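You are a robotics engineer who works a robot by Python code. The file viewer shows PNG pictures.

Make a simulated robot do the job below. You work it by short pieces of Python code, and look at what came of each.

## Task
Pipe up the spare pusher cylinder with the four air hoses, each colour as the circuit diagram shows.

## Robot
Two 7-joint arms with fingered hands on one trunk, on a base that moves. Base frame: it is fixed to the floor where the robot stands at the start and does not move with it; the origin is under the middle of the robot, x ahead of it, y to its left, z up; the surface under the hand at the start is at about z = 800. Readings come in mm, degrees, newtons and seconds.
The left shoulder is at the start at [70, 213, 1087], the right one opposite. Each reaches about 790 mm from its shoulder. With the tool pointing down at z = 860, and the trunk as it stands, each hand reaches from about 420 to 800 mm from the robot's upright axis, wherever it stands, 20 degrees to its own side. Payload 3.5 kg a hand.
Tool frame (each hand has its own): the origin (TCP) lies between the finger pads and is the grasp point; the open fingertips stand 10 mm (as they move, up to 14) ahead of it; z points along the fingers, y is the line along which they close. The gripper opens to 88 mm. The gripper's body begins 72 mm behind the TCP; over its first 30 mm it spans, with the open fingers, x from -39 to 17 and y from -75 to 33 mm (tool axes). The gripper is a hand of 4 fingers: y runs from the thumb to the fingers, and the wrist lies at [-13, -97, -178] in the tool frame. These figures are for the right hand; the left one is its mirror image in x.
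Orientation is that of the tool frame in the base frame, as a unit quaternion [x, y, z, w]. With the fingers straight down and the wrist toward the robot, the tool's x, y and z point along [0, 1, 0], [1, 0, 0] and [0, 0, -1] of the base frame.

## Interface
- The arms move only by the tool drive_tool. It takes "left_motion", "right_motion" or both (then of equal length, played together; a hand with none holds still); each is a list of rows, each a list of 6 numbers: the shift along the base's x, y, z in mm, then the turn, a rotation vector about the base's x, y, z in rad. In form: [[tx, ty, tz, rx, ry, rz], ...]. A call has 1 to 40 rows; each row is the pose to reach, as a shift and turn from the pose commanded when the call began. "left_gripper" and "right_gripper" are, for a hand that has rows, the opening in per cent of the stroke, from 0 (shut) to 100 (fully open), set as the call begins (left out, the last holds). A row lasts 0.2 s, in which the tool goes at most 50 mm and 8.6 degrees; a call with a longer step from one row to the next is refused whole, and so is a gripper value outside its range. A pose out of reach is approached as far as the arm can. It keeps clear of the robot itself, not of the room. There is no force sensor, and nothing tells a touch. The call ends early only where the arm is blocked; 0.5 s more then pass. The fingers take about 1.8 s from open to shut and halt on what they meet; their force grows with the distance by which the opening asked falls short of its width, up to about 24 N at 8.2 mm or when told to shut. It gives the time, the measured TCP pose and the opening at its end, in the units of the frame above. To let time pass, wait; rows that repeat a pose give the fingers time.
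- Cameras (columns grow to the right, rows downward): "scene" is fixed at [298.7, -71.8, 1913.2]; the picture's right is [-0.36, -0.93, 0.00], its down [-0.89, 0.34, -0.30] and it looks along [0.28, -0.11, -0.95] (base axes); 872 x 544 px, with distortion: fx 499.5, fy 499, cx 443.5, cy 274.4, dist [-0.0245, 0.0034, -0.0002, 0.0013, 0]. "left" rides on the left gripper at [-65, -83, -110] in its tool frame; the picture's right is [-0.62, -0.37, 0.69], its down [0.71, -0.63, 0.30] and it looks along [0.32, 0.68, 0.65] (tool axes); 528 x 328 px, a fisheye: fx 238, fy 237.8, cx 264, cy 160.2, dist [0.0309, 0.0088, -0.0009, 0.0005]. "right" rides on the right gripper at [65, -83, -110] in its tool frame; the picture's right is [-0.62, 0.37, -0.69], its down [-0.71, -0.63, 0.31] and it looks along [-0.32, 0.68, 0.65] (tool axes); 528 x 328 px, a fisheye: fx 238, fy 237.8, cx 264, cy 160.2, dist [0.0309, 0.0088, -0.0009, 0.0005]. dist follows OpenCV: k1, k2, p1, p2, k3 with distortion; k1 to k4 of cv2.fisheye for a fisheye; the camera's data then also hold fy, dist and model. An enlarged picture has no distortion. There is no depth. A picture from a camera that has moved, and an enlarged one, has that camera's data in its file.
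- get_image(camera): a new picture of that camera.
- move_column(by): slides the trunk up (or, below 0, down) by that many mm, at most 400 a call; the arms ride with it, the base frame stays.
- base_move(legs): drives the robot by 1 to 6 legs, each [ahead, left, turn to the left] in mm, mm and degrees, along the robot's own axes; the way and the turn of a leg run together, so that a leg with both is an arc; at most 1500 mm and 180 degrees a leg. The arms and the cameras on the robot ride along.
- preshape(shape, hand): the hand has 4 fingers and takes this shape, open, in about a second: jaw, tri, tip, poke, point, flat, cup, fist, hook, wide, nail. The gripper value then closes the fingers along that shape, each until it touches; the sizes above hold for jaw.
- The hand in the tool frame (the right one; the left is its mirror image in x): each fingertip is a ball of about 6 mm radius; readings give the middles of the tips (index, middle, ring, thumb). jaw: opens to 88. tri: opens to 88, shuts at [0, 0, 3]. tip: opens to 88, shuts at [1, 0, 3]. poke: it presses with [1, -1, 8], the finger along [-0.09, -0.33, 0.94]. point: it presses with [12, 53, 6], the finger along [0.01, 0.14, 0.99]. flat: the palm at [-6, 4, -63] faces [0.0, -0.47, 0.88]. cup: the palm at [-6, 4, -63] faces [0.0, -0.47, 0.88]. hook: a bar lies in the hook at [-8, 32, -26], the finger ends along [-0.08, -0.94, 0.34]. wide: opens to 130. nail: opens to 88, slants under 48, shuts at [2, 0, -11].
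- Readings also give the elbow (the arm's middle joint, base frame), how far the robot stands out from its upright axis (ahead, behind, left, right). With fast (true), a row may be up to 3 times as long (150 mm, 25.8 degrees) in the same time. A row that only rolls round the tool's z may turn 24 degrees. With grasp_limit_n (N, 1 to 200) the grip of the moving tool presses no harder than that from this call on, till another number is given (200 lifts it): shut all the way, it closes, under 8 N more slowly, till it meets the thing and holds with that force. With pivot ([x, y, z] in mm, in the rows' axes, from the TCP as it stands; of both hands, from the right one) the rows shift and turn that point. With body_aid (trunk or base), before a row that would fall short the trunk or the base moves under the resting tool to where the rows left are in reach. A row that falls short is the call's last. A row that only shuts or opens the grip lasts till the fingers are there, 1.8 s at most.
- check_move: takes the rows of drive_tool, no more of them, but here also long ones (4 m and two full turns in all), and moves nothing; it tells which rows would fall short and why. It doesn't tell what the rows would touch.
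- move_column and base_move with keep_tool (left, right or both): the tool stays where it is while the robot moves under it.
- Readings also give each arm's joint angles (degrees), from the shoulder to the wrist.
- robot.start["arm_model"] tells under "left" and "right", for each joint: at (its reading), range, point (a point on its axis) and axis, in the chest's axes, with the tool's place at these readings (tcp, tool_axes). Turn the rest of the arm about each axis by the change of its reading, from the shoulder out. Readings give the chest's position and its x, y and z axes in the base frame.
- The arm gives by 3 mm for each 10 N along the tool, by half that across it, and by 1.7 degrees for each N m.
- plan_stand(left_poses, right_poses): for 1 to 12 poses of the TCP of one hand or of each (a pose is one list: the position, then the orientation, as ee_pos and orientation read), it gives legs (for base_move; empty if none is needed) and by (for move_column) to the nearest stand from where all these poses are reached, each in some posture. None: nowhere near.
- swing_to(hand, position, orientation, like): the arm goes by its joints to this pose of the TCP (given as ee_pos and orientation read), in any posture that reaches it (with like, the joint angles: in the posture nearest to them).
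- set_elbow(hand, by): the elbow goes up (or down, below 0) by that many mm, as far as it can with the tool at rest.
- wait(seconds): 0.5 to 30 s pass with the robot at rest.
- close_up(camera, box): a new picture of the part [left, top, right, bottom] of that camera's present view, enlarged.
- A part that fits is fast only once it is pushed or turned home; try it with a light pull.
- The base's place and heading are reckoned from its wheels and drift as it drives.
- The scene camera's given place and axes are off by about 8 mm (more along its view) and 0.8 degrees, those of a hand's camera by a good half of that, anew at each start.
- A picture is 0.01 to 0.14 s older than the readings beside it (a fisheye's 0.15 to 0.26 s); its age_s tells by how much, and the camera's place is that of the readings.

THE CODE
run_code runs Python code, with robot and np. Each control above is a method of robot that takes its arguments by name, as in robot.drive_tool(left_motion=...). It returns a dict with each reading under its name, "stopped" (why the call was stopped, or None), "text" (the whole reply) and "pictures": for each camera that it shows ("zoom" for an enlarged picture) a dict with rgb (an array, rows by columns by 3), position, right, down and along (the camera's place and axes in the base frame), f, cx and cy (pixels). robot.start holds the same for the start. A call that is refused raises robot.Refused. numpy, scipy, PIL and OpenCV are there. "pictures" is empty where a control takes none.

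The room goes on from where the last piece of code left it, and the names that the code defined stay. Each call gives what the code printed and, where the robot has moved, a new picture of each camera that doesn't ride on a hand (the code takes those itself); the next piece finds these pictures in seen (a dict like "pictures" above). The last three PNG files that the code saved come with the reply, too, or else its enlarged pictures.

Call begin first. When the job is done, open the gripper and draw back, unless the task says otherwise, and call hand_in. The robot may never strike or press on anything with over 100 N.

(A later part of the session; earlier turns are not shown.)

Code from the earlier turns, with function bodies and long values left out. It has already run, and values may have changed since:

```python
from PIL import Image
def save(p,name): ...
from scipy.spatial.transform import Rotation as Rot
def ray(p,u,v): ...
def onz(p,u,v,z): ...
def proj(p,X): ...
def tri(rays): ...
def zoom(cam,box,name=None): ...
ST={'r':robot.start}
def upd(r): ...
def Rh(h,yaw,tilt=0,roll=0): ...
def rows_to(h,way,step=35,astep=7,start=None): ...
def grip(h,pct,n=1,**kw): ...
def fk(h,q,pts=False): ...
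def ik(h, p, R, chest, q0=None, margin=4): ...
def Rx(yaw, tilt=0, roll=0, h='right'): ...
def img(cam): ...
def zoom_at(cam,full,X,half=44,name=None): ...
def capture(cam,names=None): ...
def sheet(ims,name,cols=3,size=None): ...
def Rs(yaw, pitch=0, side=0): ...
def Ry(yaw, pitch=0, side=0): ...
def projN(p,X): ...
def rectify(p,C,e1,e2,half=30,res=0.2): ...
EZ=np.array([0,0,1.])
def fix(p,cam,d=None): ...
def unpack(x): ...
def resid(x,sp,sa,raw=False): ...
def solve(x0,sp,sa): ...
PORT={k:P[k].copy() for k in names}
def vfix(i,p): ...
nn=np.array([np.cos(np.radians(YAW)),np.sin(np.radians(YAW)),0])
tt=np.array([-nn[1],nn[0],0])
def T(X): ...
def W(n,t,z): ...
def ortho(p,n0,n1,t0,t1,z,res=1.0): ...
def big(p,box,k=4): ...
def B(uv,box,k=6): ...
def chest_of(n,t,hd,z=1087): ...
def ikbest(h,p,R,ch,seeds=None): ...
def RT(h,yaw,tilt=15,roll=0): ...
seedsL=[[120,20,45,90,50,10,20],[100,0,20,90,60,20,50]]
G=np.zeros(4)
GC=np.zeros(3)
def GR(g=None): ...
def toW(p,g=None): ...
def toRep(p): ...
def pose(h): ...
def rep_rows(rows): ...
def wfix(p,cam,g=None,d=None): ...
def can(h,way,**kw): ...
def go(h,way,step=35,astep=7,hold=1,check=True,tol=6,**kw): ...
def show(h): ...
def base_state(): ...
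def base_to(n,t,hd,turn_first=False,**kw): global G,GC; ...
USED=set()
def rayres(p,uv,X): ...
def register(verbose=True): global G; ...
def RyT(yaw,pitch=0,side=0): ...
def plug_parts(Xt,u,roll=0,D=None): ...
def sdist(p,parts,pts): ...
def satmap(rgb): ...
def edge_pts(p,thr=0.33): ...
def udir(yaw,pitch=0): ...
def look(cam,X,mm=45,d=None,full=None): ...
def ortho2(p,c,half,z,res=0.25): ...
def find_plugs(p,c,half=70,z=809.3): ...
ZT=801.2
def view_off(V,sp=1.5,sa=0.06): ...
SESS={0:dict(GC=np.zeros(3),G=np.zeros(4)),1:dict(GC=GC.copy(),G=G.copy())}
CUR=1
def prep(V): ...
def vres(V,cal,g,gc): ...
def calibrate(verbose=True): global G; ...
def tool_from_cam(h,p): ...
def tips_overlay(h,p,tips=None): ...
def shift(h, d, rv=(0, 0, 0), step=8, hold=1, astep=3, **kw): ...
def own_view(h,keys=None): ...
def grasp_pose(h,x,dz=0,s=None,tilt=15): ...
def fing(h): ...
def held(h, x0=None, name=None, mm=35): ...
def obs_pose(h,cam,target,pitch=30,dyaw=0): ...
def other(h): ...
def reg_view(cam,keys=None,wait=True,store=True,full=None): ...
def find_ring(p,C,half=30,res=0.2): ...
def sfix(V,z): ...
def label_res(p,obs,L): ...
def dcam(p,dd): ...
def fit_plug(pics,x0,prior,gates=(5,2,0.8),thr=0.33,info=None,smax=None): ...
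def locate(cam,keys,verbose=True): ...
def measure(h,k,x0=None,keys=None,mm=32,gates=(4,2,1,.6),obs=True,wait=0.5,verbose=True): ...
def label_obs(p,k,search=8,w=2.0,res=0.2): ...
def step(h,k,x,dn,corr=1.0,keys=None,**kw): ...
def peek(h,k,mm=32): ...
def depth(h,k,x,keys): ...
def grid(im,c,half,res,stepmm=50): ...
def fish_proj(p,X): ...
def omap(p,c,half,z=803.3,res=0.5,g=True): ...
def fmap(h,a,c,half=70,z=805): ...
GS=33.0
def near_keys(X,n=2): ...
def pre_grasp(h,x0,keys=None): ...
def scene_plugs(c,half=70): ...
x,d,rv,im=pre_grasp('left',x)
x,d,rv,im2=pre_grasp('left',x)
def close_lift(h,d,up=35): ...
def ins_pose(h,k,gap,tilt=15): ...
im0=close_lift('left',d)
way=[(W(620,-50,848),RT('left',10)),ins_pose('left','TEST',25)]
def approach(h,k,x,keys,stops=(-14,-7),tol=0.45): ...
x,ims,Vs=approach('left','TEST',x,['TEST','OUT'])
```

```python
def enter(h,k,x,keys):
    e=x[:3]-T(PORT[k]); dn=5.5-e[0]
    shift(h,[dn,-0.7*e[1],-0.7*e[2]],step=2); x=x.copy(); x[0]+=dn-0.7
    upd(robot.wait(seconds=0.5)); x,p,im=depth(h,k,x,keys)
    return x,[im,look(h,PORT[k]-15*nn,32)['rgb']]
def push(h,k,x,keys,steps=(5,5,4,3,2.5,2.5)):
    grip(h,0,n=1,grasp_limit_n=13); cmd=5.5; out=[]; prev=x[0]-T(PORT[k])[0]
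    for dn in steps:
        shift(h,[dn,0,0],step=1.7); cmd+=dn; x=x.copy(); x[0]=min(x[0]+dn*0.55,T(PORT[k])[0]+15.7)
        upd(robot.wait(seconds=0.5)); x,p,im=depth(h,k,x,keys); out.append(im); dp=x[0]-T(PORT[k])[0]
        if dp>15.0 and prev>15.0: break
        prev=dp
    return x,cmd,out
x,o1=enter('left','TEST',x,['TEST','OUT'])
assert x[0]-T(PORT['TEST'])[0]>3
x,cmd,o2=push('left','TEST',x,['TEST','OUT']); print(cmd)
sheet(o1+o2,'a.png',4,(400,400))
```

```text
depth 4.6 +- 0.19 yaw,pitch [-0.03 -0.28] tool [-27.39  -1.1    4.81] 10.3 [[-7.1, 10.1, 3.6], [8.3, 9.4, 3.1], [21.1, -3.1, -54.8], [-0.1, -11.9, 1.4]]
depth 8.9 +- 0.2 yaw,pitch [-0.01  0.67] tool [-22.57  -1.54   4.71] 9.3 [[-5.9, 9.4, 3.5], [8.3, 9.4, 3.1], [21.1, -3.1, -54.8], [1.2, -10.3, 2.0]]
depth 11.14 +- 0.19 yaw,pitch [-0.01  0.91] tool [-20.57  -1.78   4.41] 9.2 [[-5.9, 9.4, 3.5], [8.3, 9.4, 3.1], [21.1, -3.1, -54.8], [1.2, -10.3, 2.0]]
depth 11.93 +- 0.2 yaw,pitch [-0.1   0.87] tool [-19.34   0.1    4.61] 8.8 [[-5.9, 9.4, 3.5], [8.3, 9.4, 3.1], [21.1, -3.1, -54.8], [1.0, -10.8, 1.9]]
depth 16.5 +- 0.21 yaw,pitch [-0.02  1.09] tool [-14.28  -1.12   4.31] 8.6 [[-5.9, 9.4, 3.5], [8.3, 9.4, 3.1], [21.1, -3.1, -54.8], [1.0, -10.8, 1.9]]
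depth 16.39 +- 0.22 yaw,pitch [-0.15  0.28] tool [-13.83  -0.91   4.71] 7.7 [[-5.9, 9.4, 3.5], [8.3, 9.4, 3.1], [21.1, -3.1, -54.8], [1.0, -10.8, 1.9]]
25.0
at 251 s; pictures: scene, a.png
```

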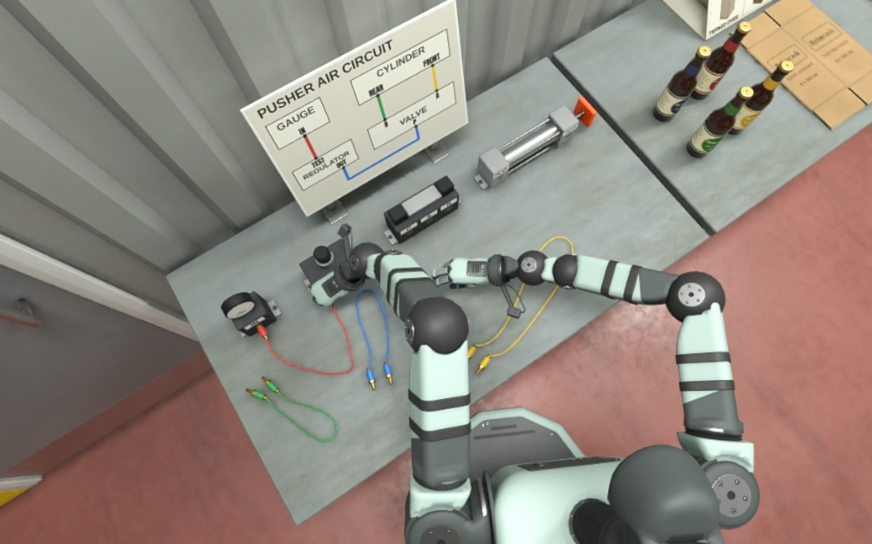

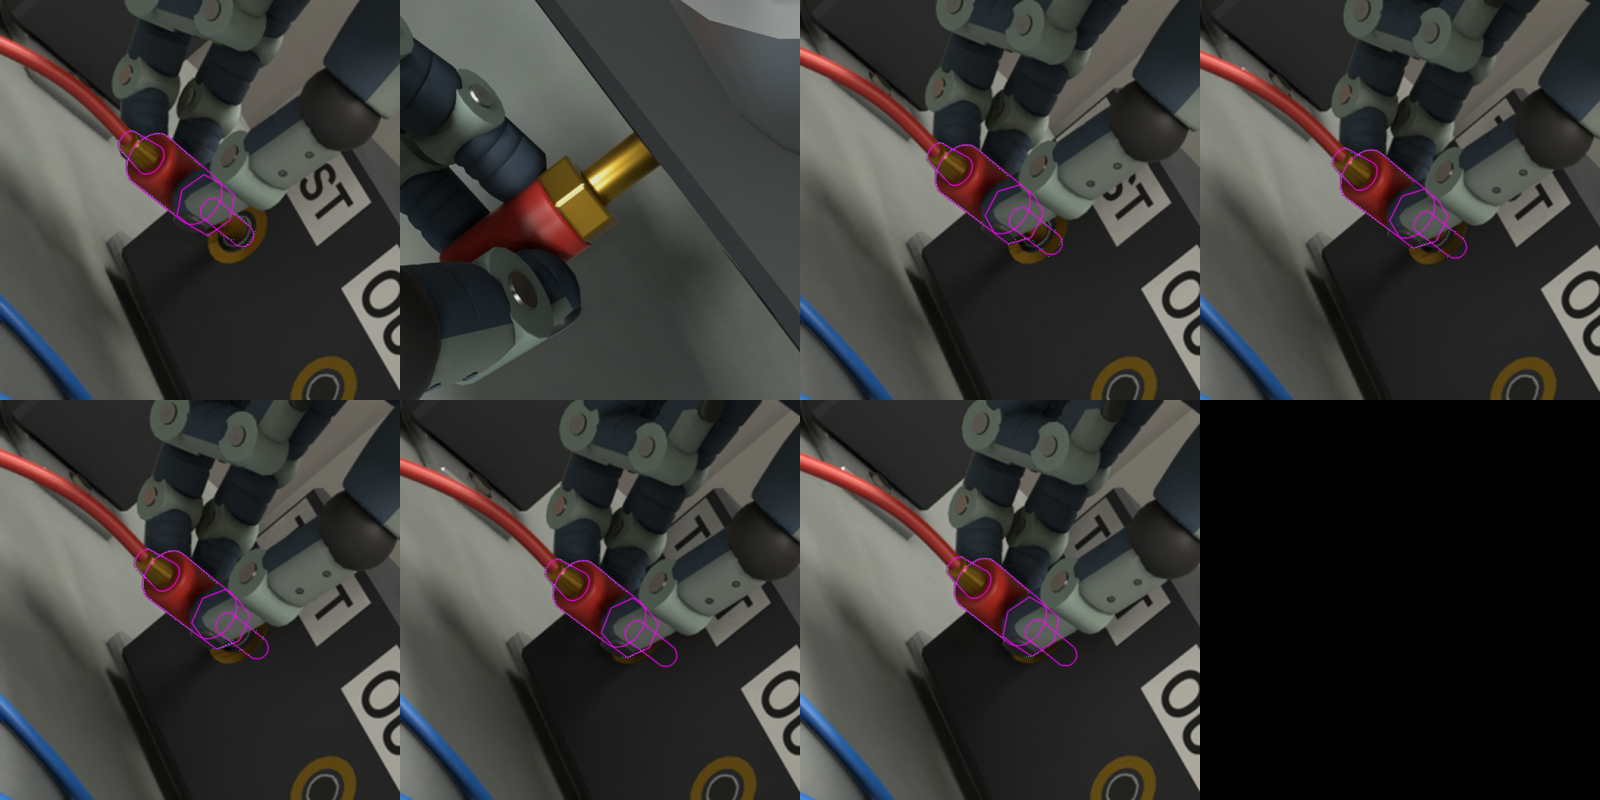

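```python
def pull_release(h,k,x,cmd,keys):
    shift(h,[-(cmd-18),0,0],step=3); grip(h,0,n=1,grasp_limit_n=7)
    shift(h,[-5,0,0],step=2); upd(robot.wait(seconds=0.5)); x,p,i1=depth(h,k,x,keys)
    if x[0]-T(PORT[k])[0]<14.5: print('CAME LOOSE'); return x,[i1]
    shift(h,[3,0,0],step=3); grip(h,30,n=2); fing(h)
    shift(h,[-6,0,25],step=8,hold=0); shift(h,[-50,0,50],step=20); USED.add(k)
    upd(robot.wait(seconds=0.5)); x,p,i2=depth(h,k,x,keys)
    return x,[i1,p['rgb'],look(h,PORT[k]-15*nn,40)['rgb']]
x,o=pull_release('left','TEST',x,cmd,['TEST','OUT'])
sheet(o,'a.png',3)
```

```text
depth 17.08 +- 0.2 yaw,pitch [-0.16  0.9 ] tool [-16.79  -1.8    4.11] 9.3 [[-7.6, 9.8, 2.4], [8.1, 9.8, 3.3], [21.1, -3.1, -54.8], [-2.4, -11.7, 2.4]]
256.7 25.4 [[-7.2, 19.3, 4.1], [7.2, 19.2, 4.1], [21.5, -6.0, -46.6], [0.4, -19.8, 2.7]]
depth 16.66 +- 0.22 yaw,pitch [0.04 1.  ] tool [-71.96  -0.27  79.61] 25.4 [[-7.2, 19.3, 4.1], [7.2, 19.2, 4.1], [21.5, -6.0, -46.6], [0.4, -19.8, 2.7]]
at 260 s; pictures: scene, a.png
```

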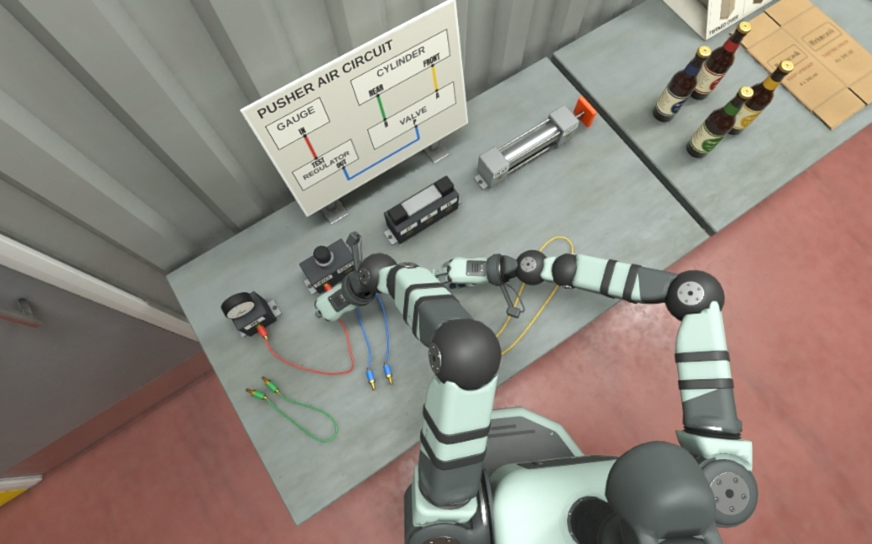

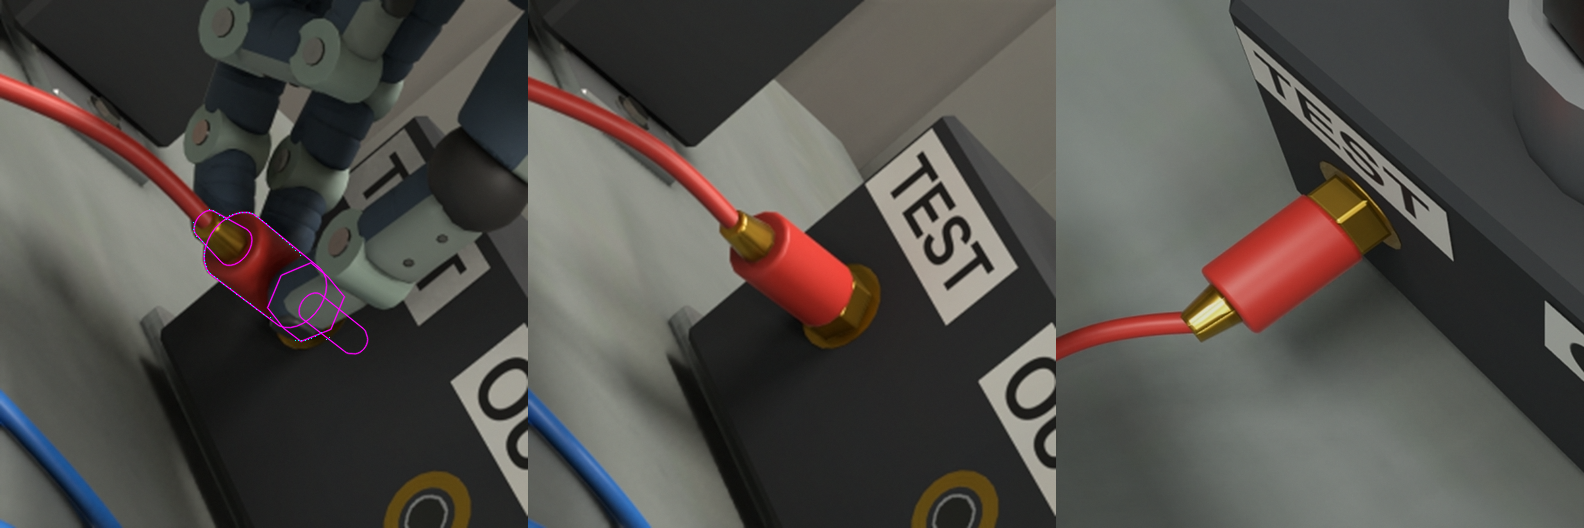

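```python
def new_session():
    global CUR
    CUR=max(SESS)+1; SESS[CUR]=dict(GC=GC.copy(),G=G.copy())
shift('right',[-30,0,80],step=25)
go('left',(W(560,-60,960),RT('left',-60,5)))
base_to(20,-430,-28); new_session()
reg_view('left'); reg_view('right')
go('left',(W(540,-200,940),RyT(-10,15))); reg_view('left'); show('left')
calibrate()
xs_=scene_plugs(W(465,-87,808),55)
```

```text
base [  17.5 -435.3  -27.8] None
left sees ['P', 'A', 'B']
right sees ['P', 'A', 'B', 'REAR']
left sees ['P', 'A', 'B']
left T [ 537.87 -200.67  938.52] yaw -99.8 tilt 0.1 roll 14.7 open 25.4 q [167.4, 18.5, -66.0, 140.4, -42.3, 18.5, -48.0] elb [ 297. -212. 1347.] None
chi 101 190 L [-3.03  3.54  3.33 -0.16 -0.46 -0.37] [0.55 0.42 0.46] R [-1.28  0.01  0.08  0.    0.08  0.26] [0.52 0.45 0.43] G0 [-0.04  0.46  0.91  0.28] G [0.15 2.86 4.26 0.31] [0.08 0.59 0.98 0.59] last d [-0.49 -0.17  0.66 -0.01 -0.03 -0.  ]
scene plug [440.65 -60.53 808.39 164.35   0.02  41.72]
scene plug [430.27 -98.12 808.39 164.18   0.01   9.01]
at 270 s; pictures: scene, 849_zoom.png, 850_zoom.png, 852_zoom.png
```

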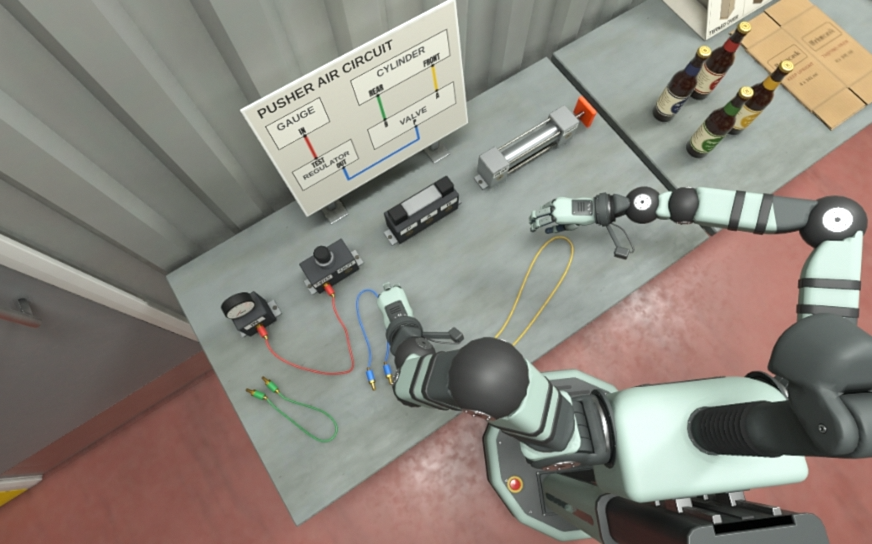

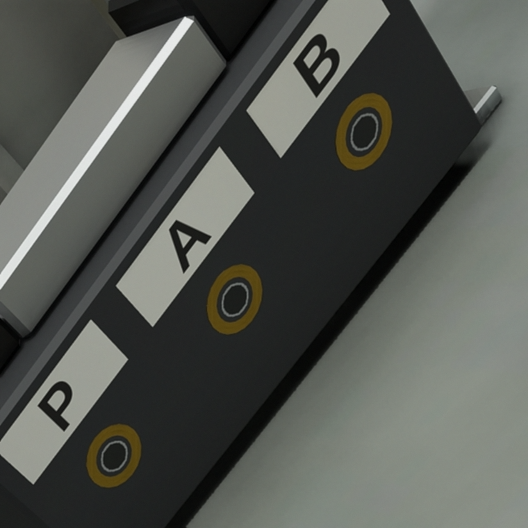

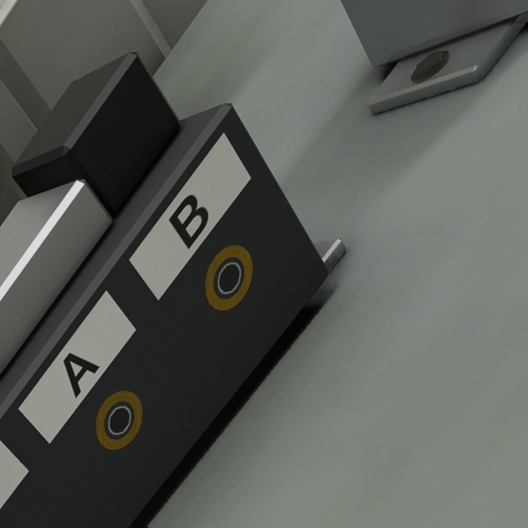

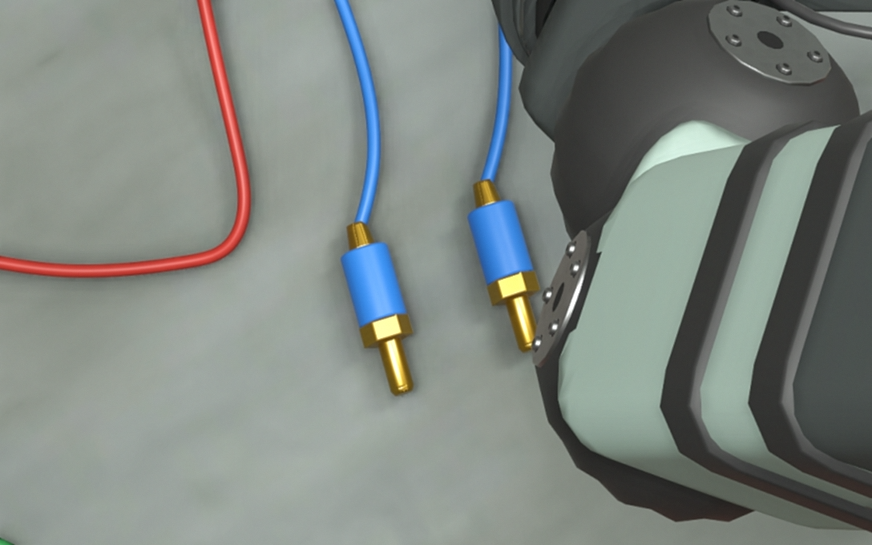

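```python
xb=xs_[1].copy(); xb[3]-=360
def chest_now():
    c=toW(ST['r']['chest position']); return np.r_[c,ST['r']['robot x, y, heading'][2]+G[0]]
seedsA=[[120,60,30,100,20,0,-90],[110,20,-40,100,0,0,-100],[130,40,40,100,40,0,-40]]
print(ikbest('left',*grasp_pose('left',xb),chest_now(),seedsA))
way=[(W(520,-110,930),RT('left',-140,10)),grasp_pose('left',xb,70),grasp_pose('left',xb,22),grasp_pose('left',xb,0)]
print(can('left',way))
way2=[(W(455,-115,880),RT('left',-195)),(W(470,-190,900),RT('left',-120)),(W(560,-270,880),RT('left',-50)),(W(620,-315,850),RT('left',0))]
for p,R in way2: print(ikbest('left',p,R,chest_now(),seedsA+seedsL))
```

```text
(array([ 140.01,   50.21,  -53.02,   87.81,  -44.6 ,  -65.21, -107.54]), np.float64(0.0009733690280082647), np.float64(29.993528153216886))
every row is in reach
(array([148.13,  42.46, -62.61,  92.22, -57.49, -68.51, -97.04]), np.float64(0.0026463529625005582), np.float64(21.87465492317034))
(array([ 85.79, 125.87, 102.3 , 128.63,  56.31, -17.45, -75.63]), np.float64(0.006142640441937026), np.float64(15.365942838434705))
(array([148.97,   3.07, -24.19, 137.08,   9.26,  21.63,  54.22]), np.float64(0.006501452406576165), np.float64(6.922255303953733))
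(array([128.54,   7.12,   6.04, 100.3 ,  54.  , -22.69,  96.63]), np.float64(1.6236201432284235e-13), np.float64(30.0))
at 270 s; pictures: scene
```

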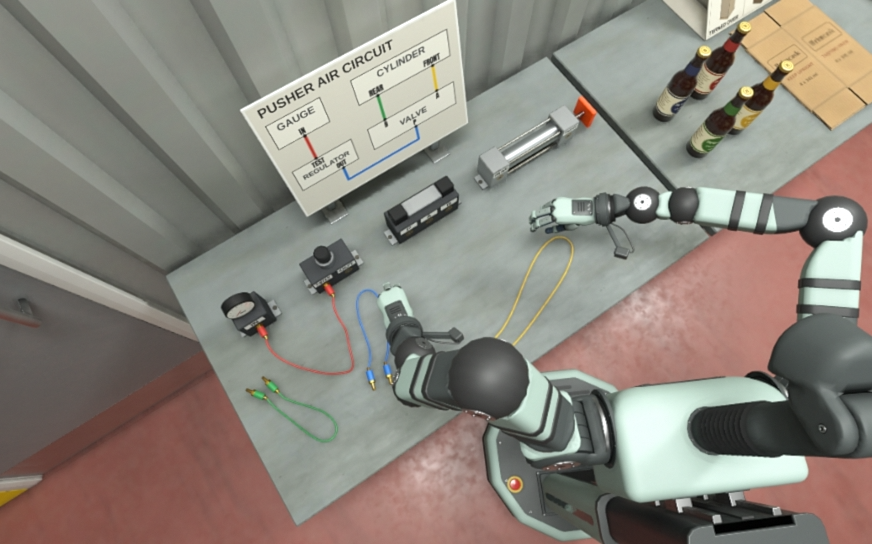

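```python
def goto_plug(h,x,via=()):
    grip(h,30,n=1)
    go(h,list(via)+[grasp_pose(h,x,70)],step=25,astep=6); go(h,grasp_pose(h,x,22),step=15); show(h)
    x,d,rv,im=pre_grasp(h,x)
    shift(h,d+[0,0,4],rv,step=6)
    x,d,rv,im2=pre_grasp(h,x)
    return x,d,[im,im2]
x,d,o=goto_plug('left',xb,[way[0]])
sheet(o,'a.png',2)
```

```text
left T [ 461.28 -106.91  836.11] yaw 164.1 tilt 14.7 roll -0.5 open 25.4 q [134.6, 46.1, -60.6, 85.4, -68.4, -61.8, -93.8] elb [ 412. -144. 1201.] None
  left rings [] labels [] off [0. 0. 0.] chi 0.0
plug [ 431.38 -100.58  809.13 -193.92   -0.53   -0.06] tool [ 460.78 -107.55  835.94] shift [  2.63  -0.97 -23.54] turn [-0.28  0.42  1.98]
  left rings [] labels [] off [0. 0. 0.] chi 0.0
plug [ 431.69  -99.93  808.94 -194.2    -0.22   -1.62] tool [ 463.89 -108.7   815.63] shift [-0.2   0.67 -3.23] turn [-0.05  0.08 -0.45]
at 278 s; pictures: scene, a.png
```

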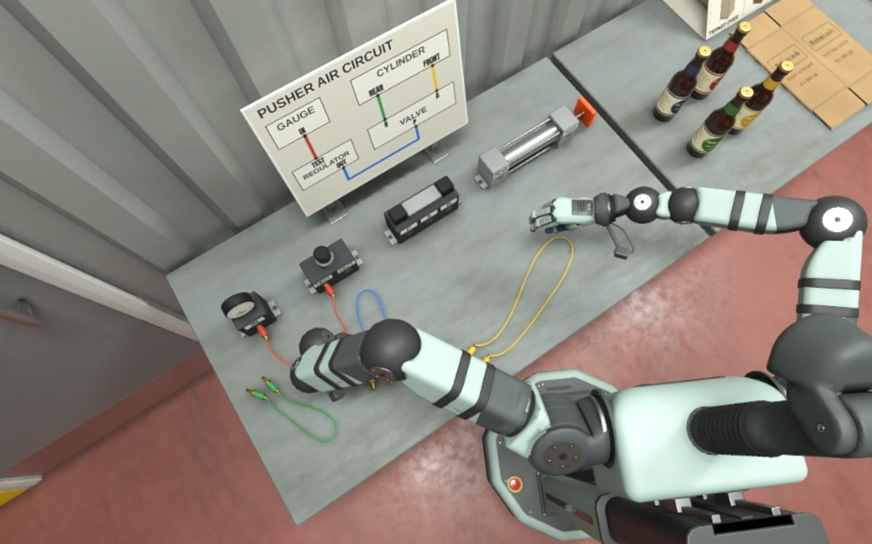

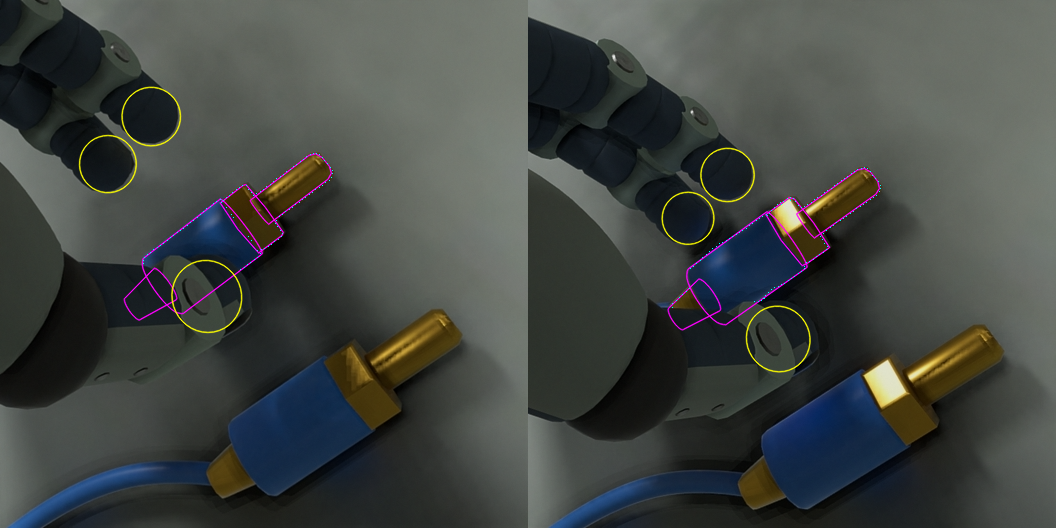

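```python
o=close_lift('left',d,50)
way1=[(W(530,-140,885),RT('left',-150)),(W(580,-200,880),RT('left',-90))]
print(can('left',way1)); go('left',way1,step=15,astep=5); show('left')
s0=img('scene')
way2=[(W(605,-280,860),RT('left',-35)),ins_pose('left','P',25)]
print(can('left',way2)); go('left',way2,step=15,astep=5); show('left'); fing('left')
go('right',obs_pose('right',PORT['P']+W(-286,-277,84),PORT['P'],30,8),step=20); show('right')
x,pics,ims,Vs=measure('left','P',keys=['P','A'])
sheet(o+[Vs[1]['full']['rgb']]+ims,'a.png',3)
```

```text
281.3 7.9 [[-6.3, 9.2, 4.1], [7.5, 9.9, 2.5], [20.7, -4.8, -53.4], [0.9, -13.3, 2.5]]
284.7 7.6 [[-8.7, 7.4, 4.0], [7.5, 9.9, 2.5], [20.5, -3.6, -55.8], [-0.1, -11.8, 2.3]]
every row is in reach
left T [ 579.   -199.88  880.41] yaw -90.3 tilt 15.1 roll -0.1 open 7.6 q [152.2, 25.9, -57.3, 121.8, -39.7, 6.5, -19.3] elb [ 365. -211. 1299.] None
every row is in reach
left T [ 637.48 -316.74  844.71] yaw 0.4 tilt 14.7 roll 0.2 open 7.6 q [125.7, -10.6, -18.0, 99.1, 21.9, -31.5, 109.1] elb [ 381. -440. 1229.] None
294.5 7.6 [[-8.7, 7.4, 4.0], [7.5, 9.9, 2.5], [20.5, -3.6, -55.8], [-0.1, -11.8, 2.3]]
right T [ 540.06 -537.63  871.61] yaw 142.1 tilt 0.2 roll 30.1 open 25.9 q [99.7, 10.8, 54.6, 84.8, -11.1, -9.8, -80.6] elb [ 223. -823. 1117.] None
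  left rings [] labels [('P', 24)] off [1.78 0.82 0.38] chi 2.1
  right rings ['P', 'A'] labels [('P', 24), ('A', 24)] off [-1.59 -0.23  0.28] chi 4.8
tip-port [-26.45  -0.11  -3.66] sd [0.17 0.22 0.1 ] yaw,pitch [-3.36 -3.76] tool [ 636.98 -314.76  844.02] in hand [-29.9  -4.2  14.7]
at 297 s; pictures: scene, a.png
```

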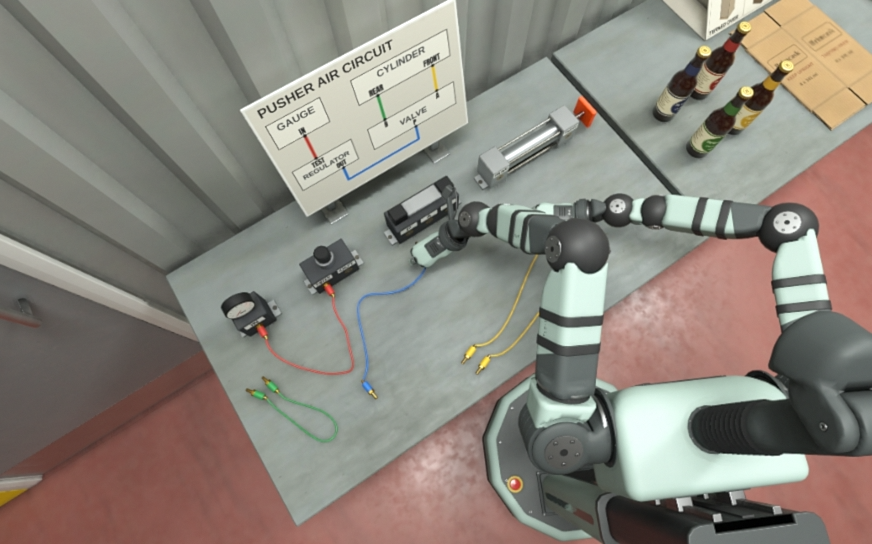

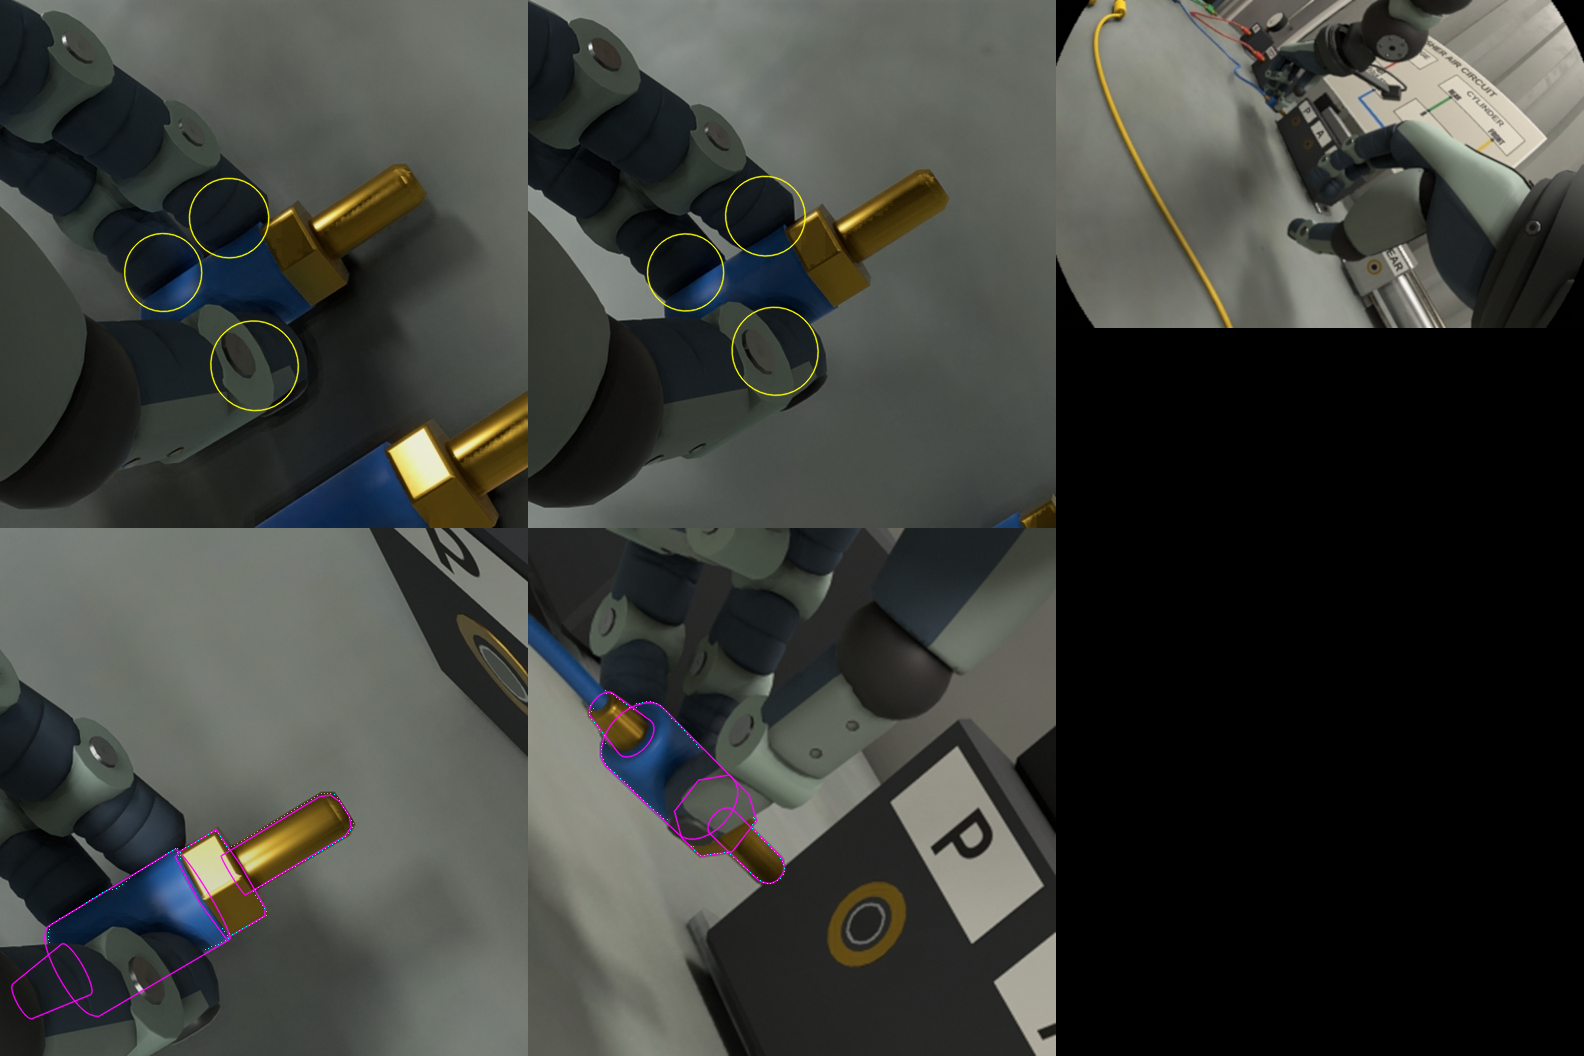

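```python
def square(h,k,x,keys,dn=0):
    u=udir(x[3],x[4]); ax=np.cross(u,nn); rv=ax/np.linalg.norm(ax)*np.arcsin(np.linalg.norm(ax))
    P,R=pose(h); X=W(*x[:3]); e=x[:3]-T(PORT[k])
    d=T(Rot.from_rotvec(rv).apply(P-X)-(P-X))+[dn,-e[1],-e[2]]
    shift(h,d,rv,step=3,astep=1.5,hold=2); x=x.copy(); x[:3]+=[dn,-e[1],-e[2]]; x[3:5]=0
    return measure(h,k,x,keys=keys)
x,pics,ims,Vs=square('left','P',x,['P','A'],3)
x,ims,Vs=approach('left','P',x,['P','A']); fing('left')
sheet(ims+[Vs[1]['full']['rgb']],'a.png',3)
```

```text
left rings [] labels [('P', 24)] off [2.84 1.12 0.97] chi 5.4
  right rings ['P', 'A'] labels [('P', 24), ('A', 24)] off [-1.62 -0.18  0.44] chi 4.6
tip-port [-21.99  -0.07   0.6 ] sd [0.16 0.22 0.1 ] yaw,pitch [-0.1   0.08] tool [ 640.88 -316.36  845.66] in hand [-30.07  -4.52  14.2 ]
  left rings [] labels [('P', 24)] off [3.06 1.75 1.14] chi 6.5
  right rings ['P', 'A'] labels [('P', 19), ('A', 24)] off [-1.63 -0.26  0.45] chi 4.4
tip-port [-13.9   -0.29  -0.38] sd [0.15 0.21 0.1 ] yaw,pitch [-0.19  0.12] tool [ 648.96 -316.19  844.2 ] in hand [-30.24  -4.88  13.7 ]
  left rings [] labels [('P', 24)] off [2.89 1.28 0.95] chi 5.3
  right rings ['A'] labels [('P', 17), ('A', 24)] off [-1.62 -0.25  0.48] chi 4.1
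tip-port [-6.49  0.58 -0.32] sd [0.13 0.28 0.13] yaw,pitch [0.03 0.13] tool [ 656.33 -315.24  844.  ] in hand [-30.35  -4.96  13.5 ]
  left rings [] labels [('P', 24)] off [2.81 1.21 0.95] chi 5.0
  right rings ['A'] labels [('P', 17), ('A', 24)] off [-1.63 -0.35  0.47] chi 4.3
tip-port [-6.75  0.12 -0.28] sd [0.13 0.28 0.13] yaw,pitch [0.   0.13] tool [ 656.06 -315.69  844.03] in hand [-30.35  -4.97  13.49]
302.8 7.5 [[-8.7, 7.4, 4.0], [7.5, 9.9, 2.5], [20.5, -3.6, -55.8], [-0.1, -11.8, 2.3]]
at 303 s; pictures: scene, a.png
```

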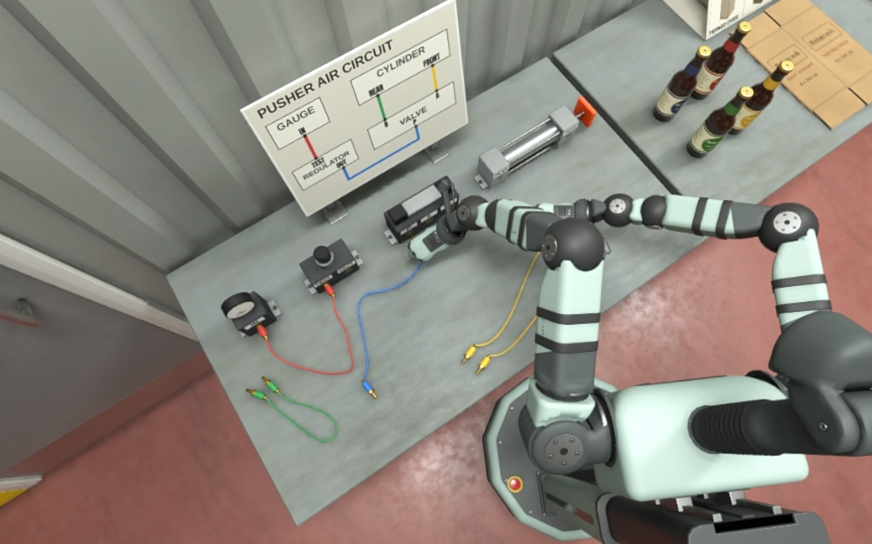

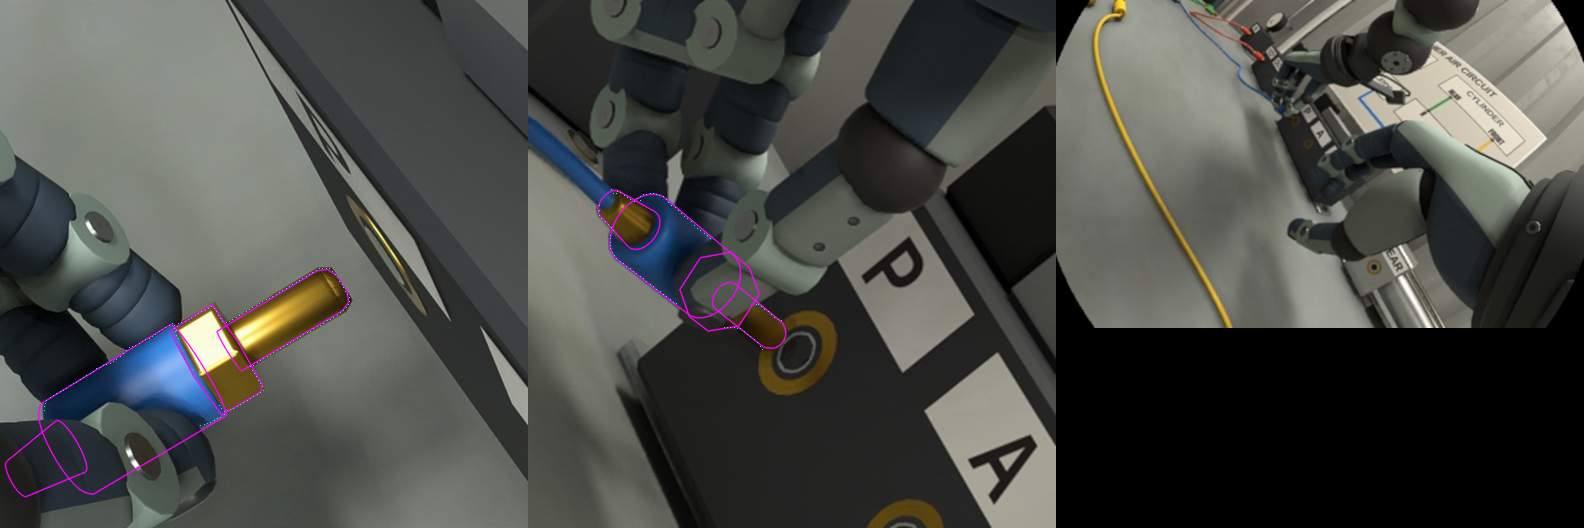

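```python
k='P';ks=['P','A']
x,o1=enter('left',k,x,ks)
assert x[0]-T(PORT[k])[0]>3
x,cmd,o2=push('left',k,x,ks); print(cmd)
sheet(o1+o2,'a.png',4,(400,400))
```

```text
depth 3.98 +- 0.18 yaw,pitch [-0.27 -0.66] tool [-28.28   1.24   5.96] 7.5 [[-8.7, 7.4, 4.0], [7.5, 9.9, 2.5], [20.5, -3.6, -55.8], [0.7, -11.3, 1.2]]
depth 8.06 +- 0.18 yaw,pitch [0.01 0.62] tool [-23.8    0.66   5.66] 6.3 [[-8.4, 6.4, 4.5], [8.6, 10.6, 3.5], [20.5, -3.6, -55.8], [1.5, -12.6, 2.7]]
depth 10.73 +- 0.21 yaw,pitch [-0.07  0.23] tool [-21.42  -0.17   5.16] 5.5 [[-8.4, 6.4, 4.5], [7.5, 10.2, 3.1], [20.5, -3.6, -55.8], [1.5, -12.6, 2.7]]
depth 12.09 +- 0.25 yaw,pitch [-0.08 -0.44] tool [-18.82   0.49   6.26] 6.5 [[-7.8, 7.2, 3.7], [7.7, 9.9, 3.2], [20.5, -3.6, -55.8], [0.5, -11.7, 3.1]]
depth 16.43 +- 0.23 yaw,pitch [-0.08 -0.22] tool [-14.59   0.17   6.36] 6.4 [[-7.8, 7.2, 3.7], [7.7, 9.9, 3.2], [20.5, -3.6, -55.8], [0.5, -11.7, 3.1]]
depth 16.67 +- 0.23 yaw,pitch [-0.08 -0.07] tool [-14.3    0.1    6.26] 6.9 [[-7.8, 7.2, 3.7], [7.7, 9.9, 3.2], [20.5, -3.6, -55.8], [1.3, -12.3, 2.0]]
25.0
at 313 s; pictures: scene, a.png
```

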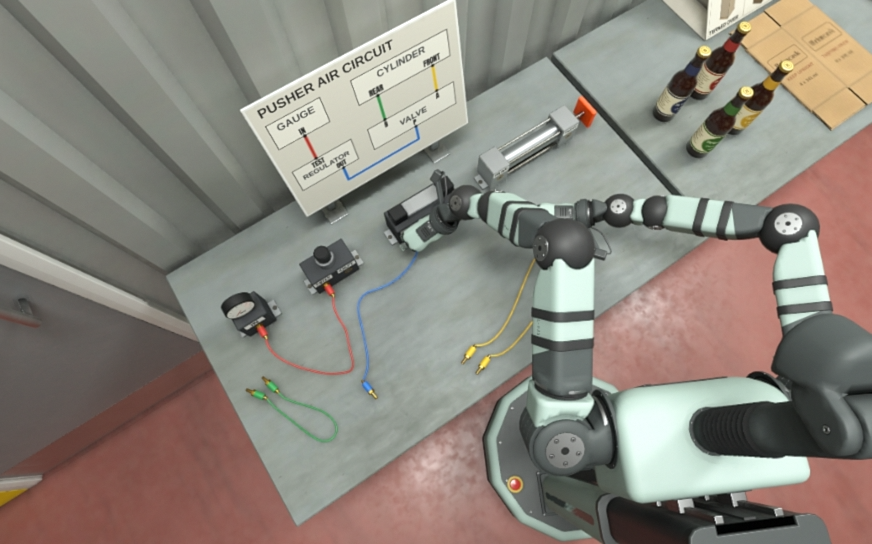

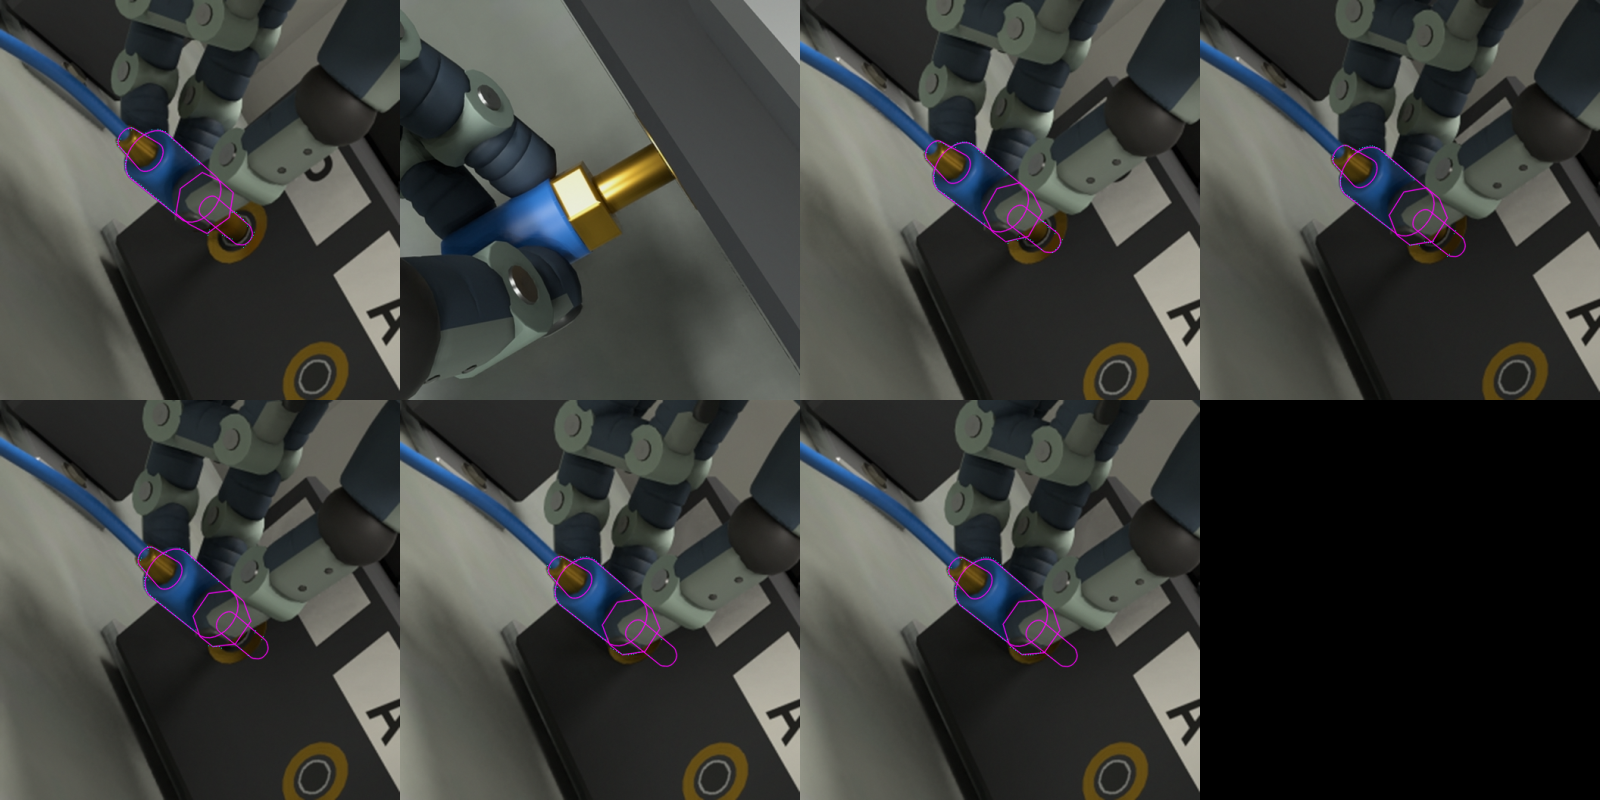

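```python
x,o=pull_release('left',k,x,cmd,ks)
sheet(o,'a.png',3)
c=W(520,-160,803); Image.fromarray(omap(look('scene',c,220),c,200)).save('b.png')
xs_=scene_plugs(W(450,-45,808),55)
```

```text
depth 16.88 +- 0.23 yaw,pitch [0.04 0.62] tool [-18.84   0.39   5.56] 7.4 [[-8.1, 7.6, 2.8], [7.5, 9.7, 2.9], [20.5, -3.6, -55.8], [-1.7, -12.7, 2.5]]
318.2 27.3 [[-7.8, 18.6, 3.3], [6.6, 18.8, 3.7], [20.7, -5.6, -47.2], [0.1, -20.0, 2.1]]
depth 16.75 +- 0.24 yaw,pitch [0.08 0.83] tool [-73.33   1.26  81.66] 27.3 [[-7.8, 18.6, 3.3], [6.6, 18.8, 3.7], [20.7, -5.6, -47.2], [0.1, -20.0, 2.1]]
scene plug [ 422.45  -55.55  808.38 -172.76    0.06   13.34]
at 321 s; pictures: scene, a.png, b.png
```

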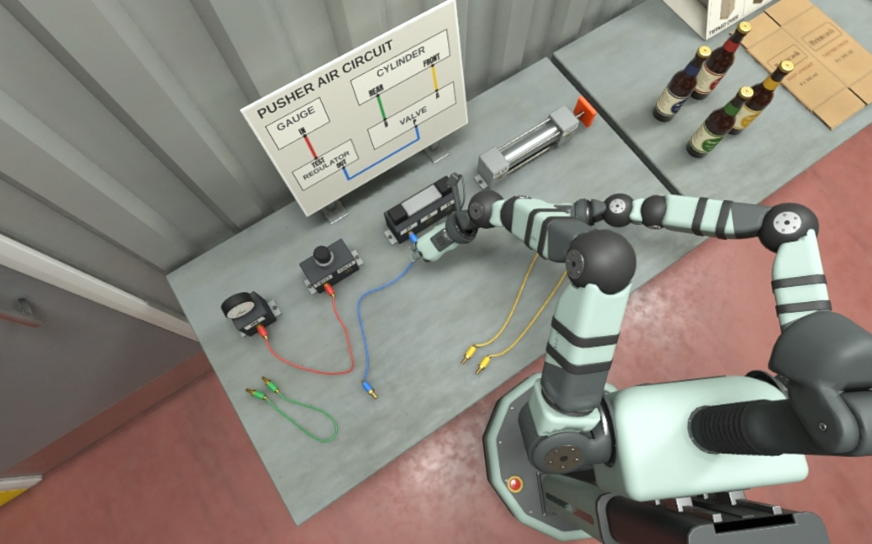

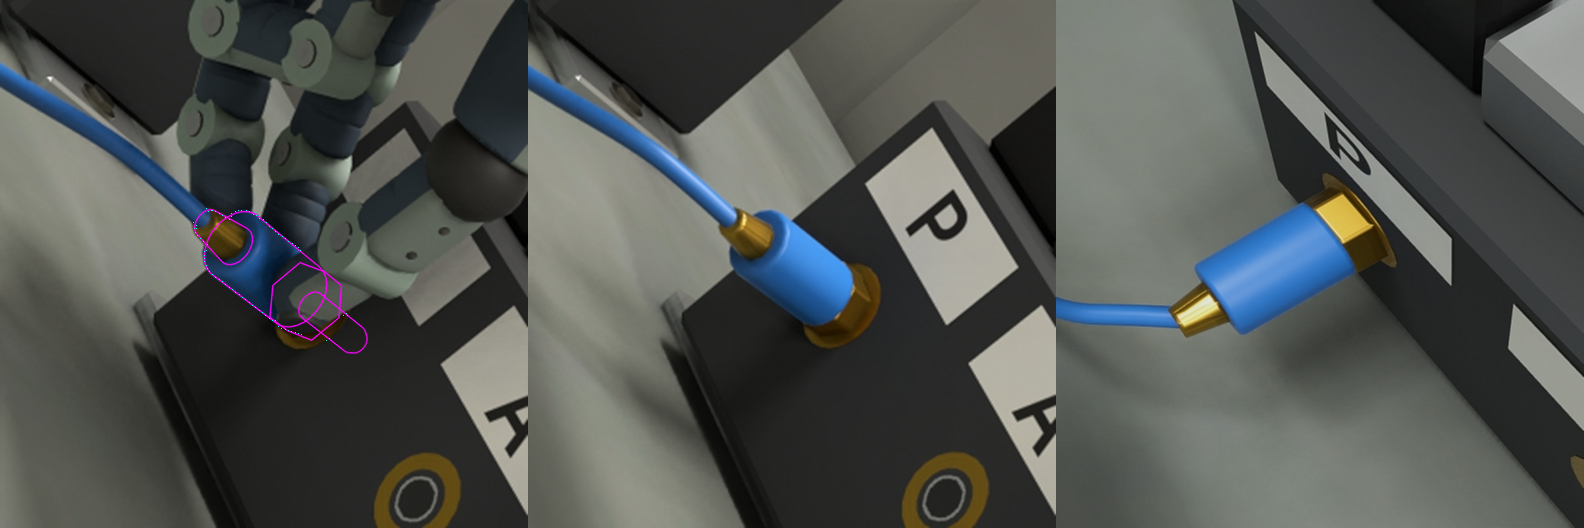

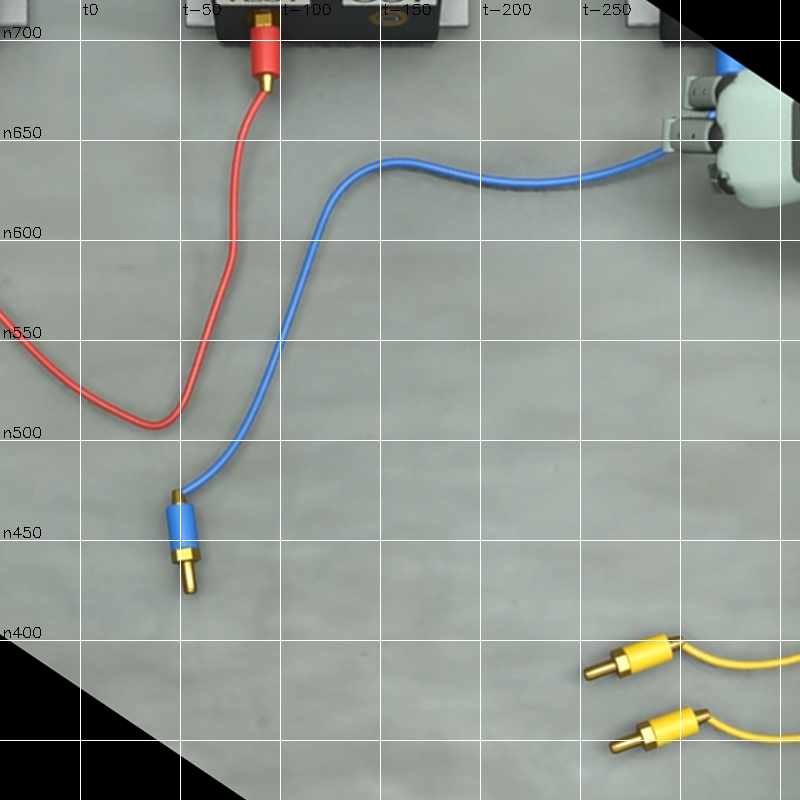

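```python
xb=xs_[0].copy()
go('left',[(W(590,-230,930),RT('left',-60,10)),(W(560,-130,930),RT('left',-120,10))],step=25,astep=6)
x,d,o=goto_plug('left',xb)
sheet(o,'a.png',2)
```

```text
left T [454.73 -50.77 834.21] yaw -172.2 tilt 15.3 roll -0.0 open 27.3 q [151.3, 60.2, -72.0, 76.4, -70.0, -62.2, -76.3] elb [ 365.  -75. 1187.] None
  left rings [] labels [] off [0. 0. 0.] chi 0.0
plug [ 424.49  -57.    808.67 -172.55   -0.24    3.53] tool [455.2  -51.09 834.2 ] shift [  2.01  -1.64 -21.8 ] turn [-0.06 -0.27 -0.17]
  left rings [] labels [] off [0. 0. 0.] chi 0.0
plug [ 423.84  -56.83  808.59 -173.03   -0.02    8.11] tool [457.82 -52.54 816.87] shift [-1.23 -0.28 -4.47] turn [-0.07 -0.35 -0.66]
at 333 s; pictures: scene, a.png
```

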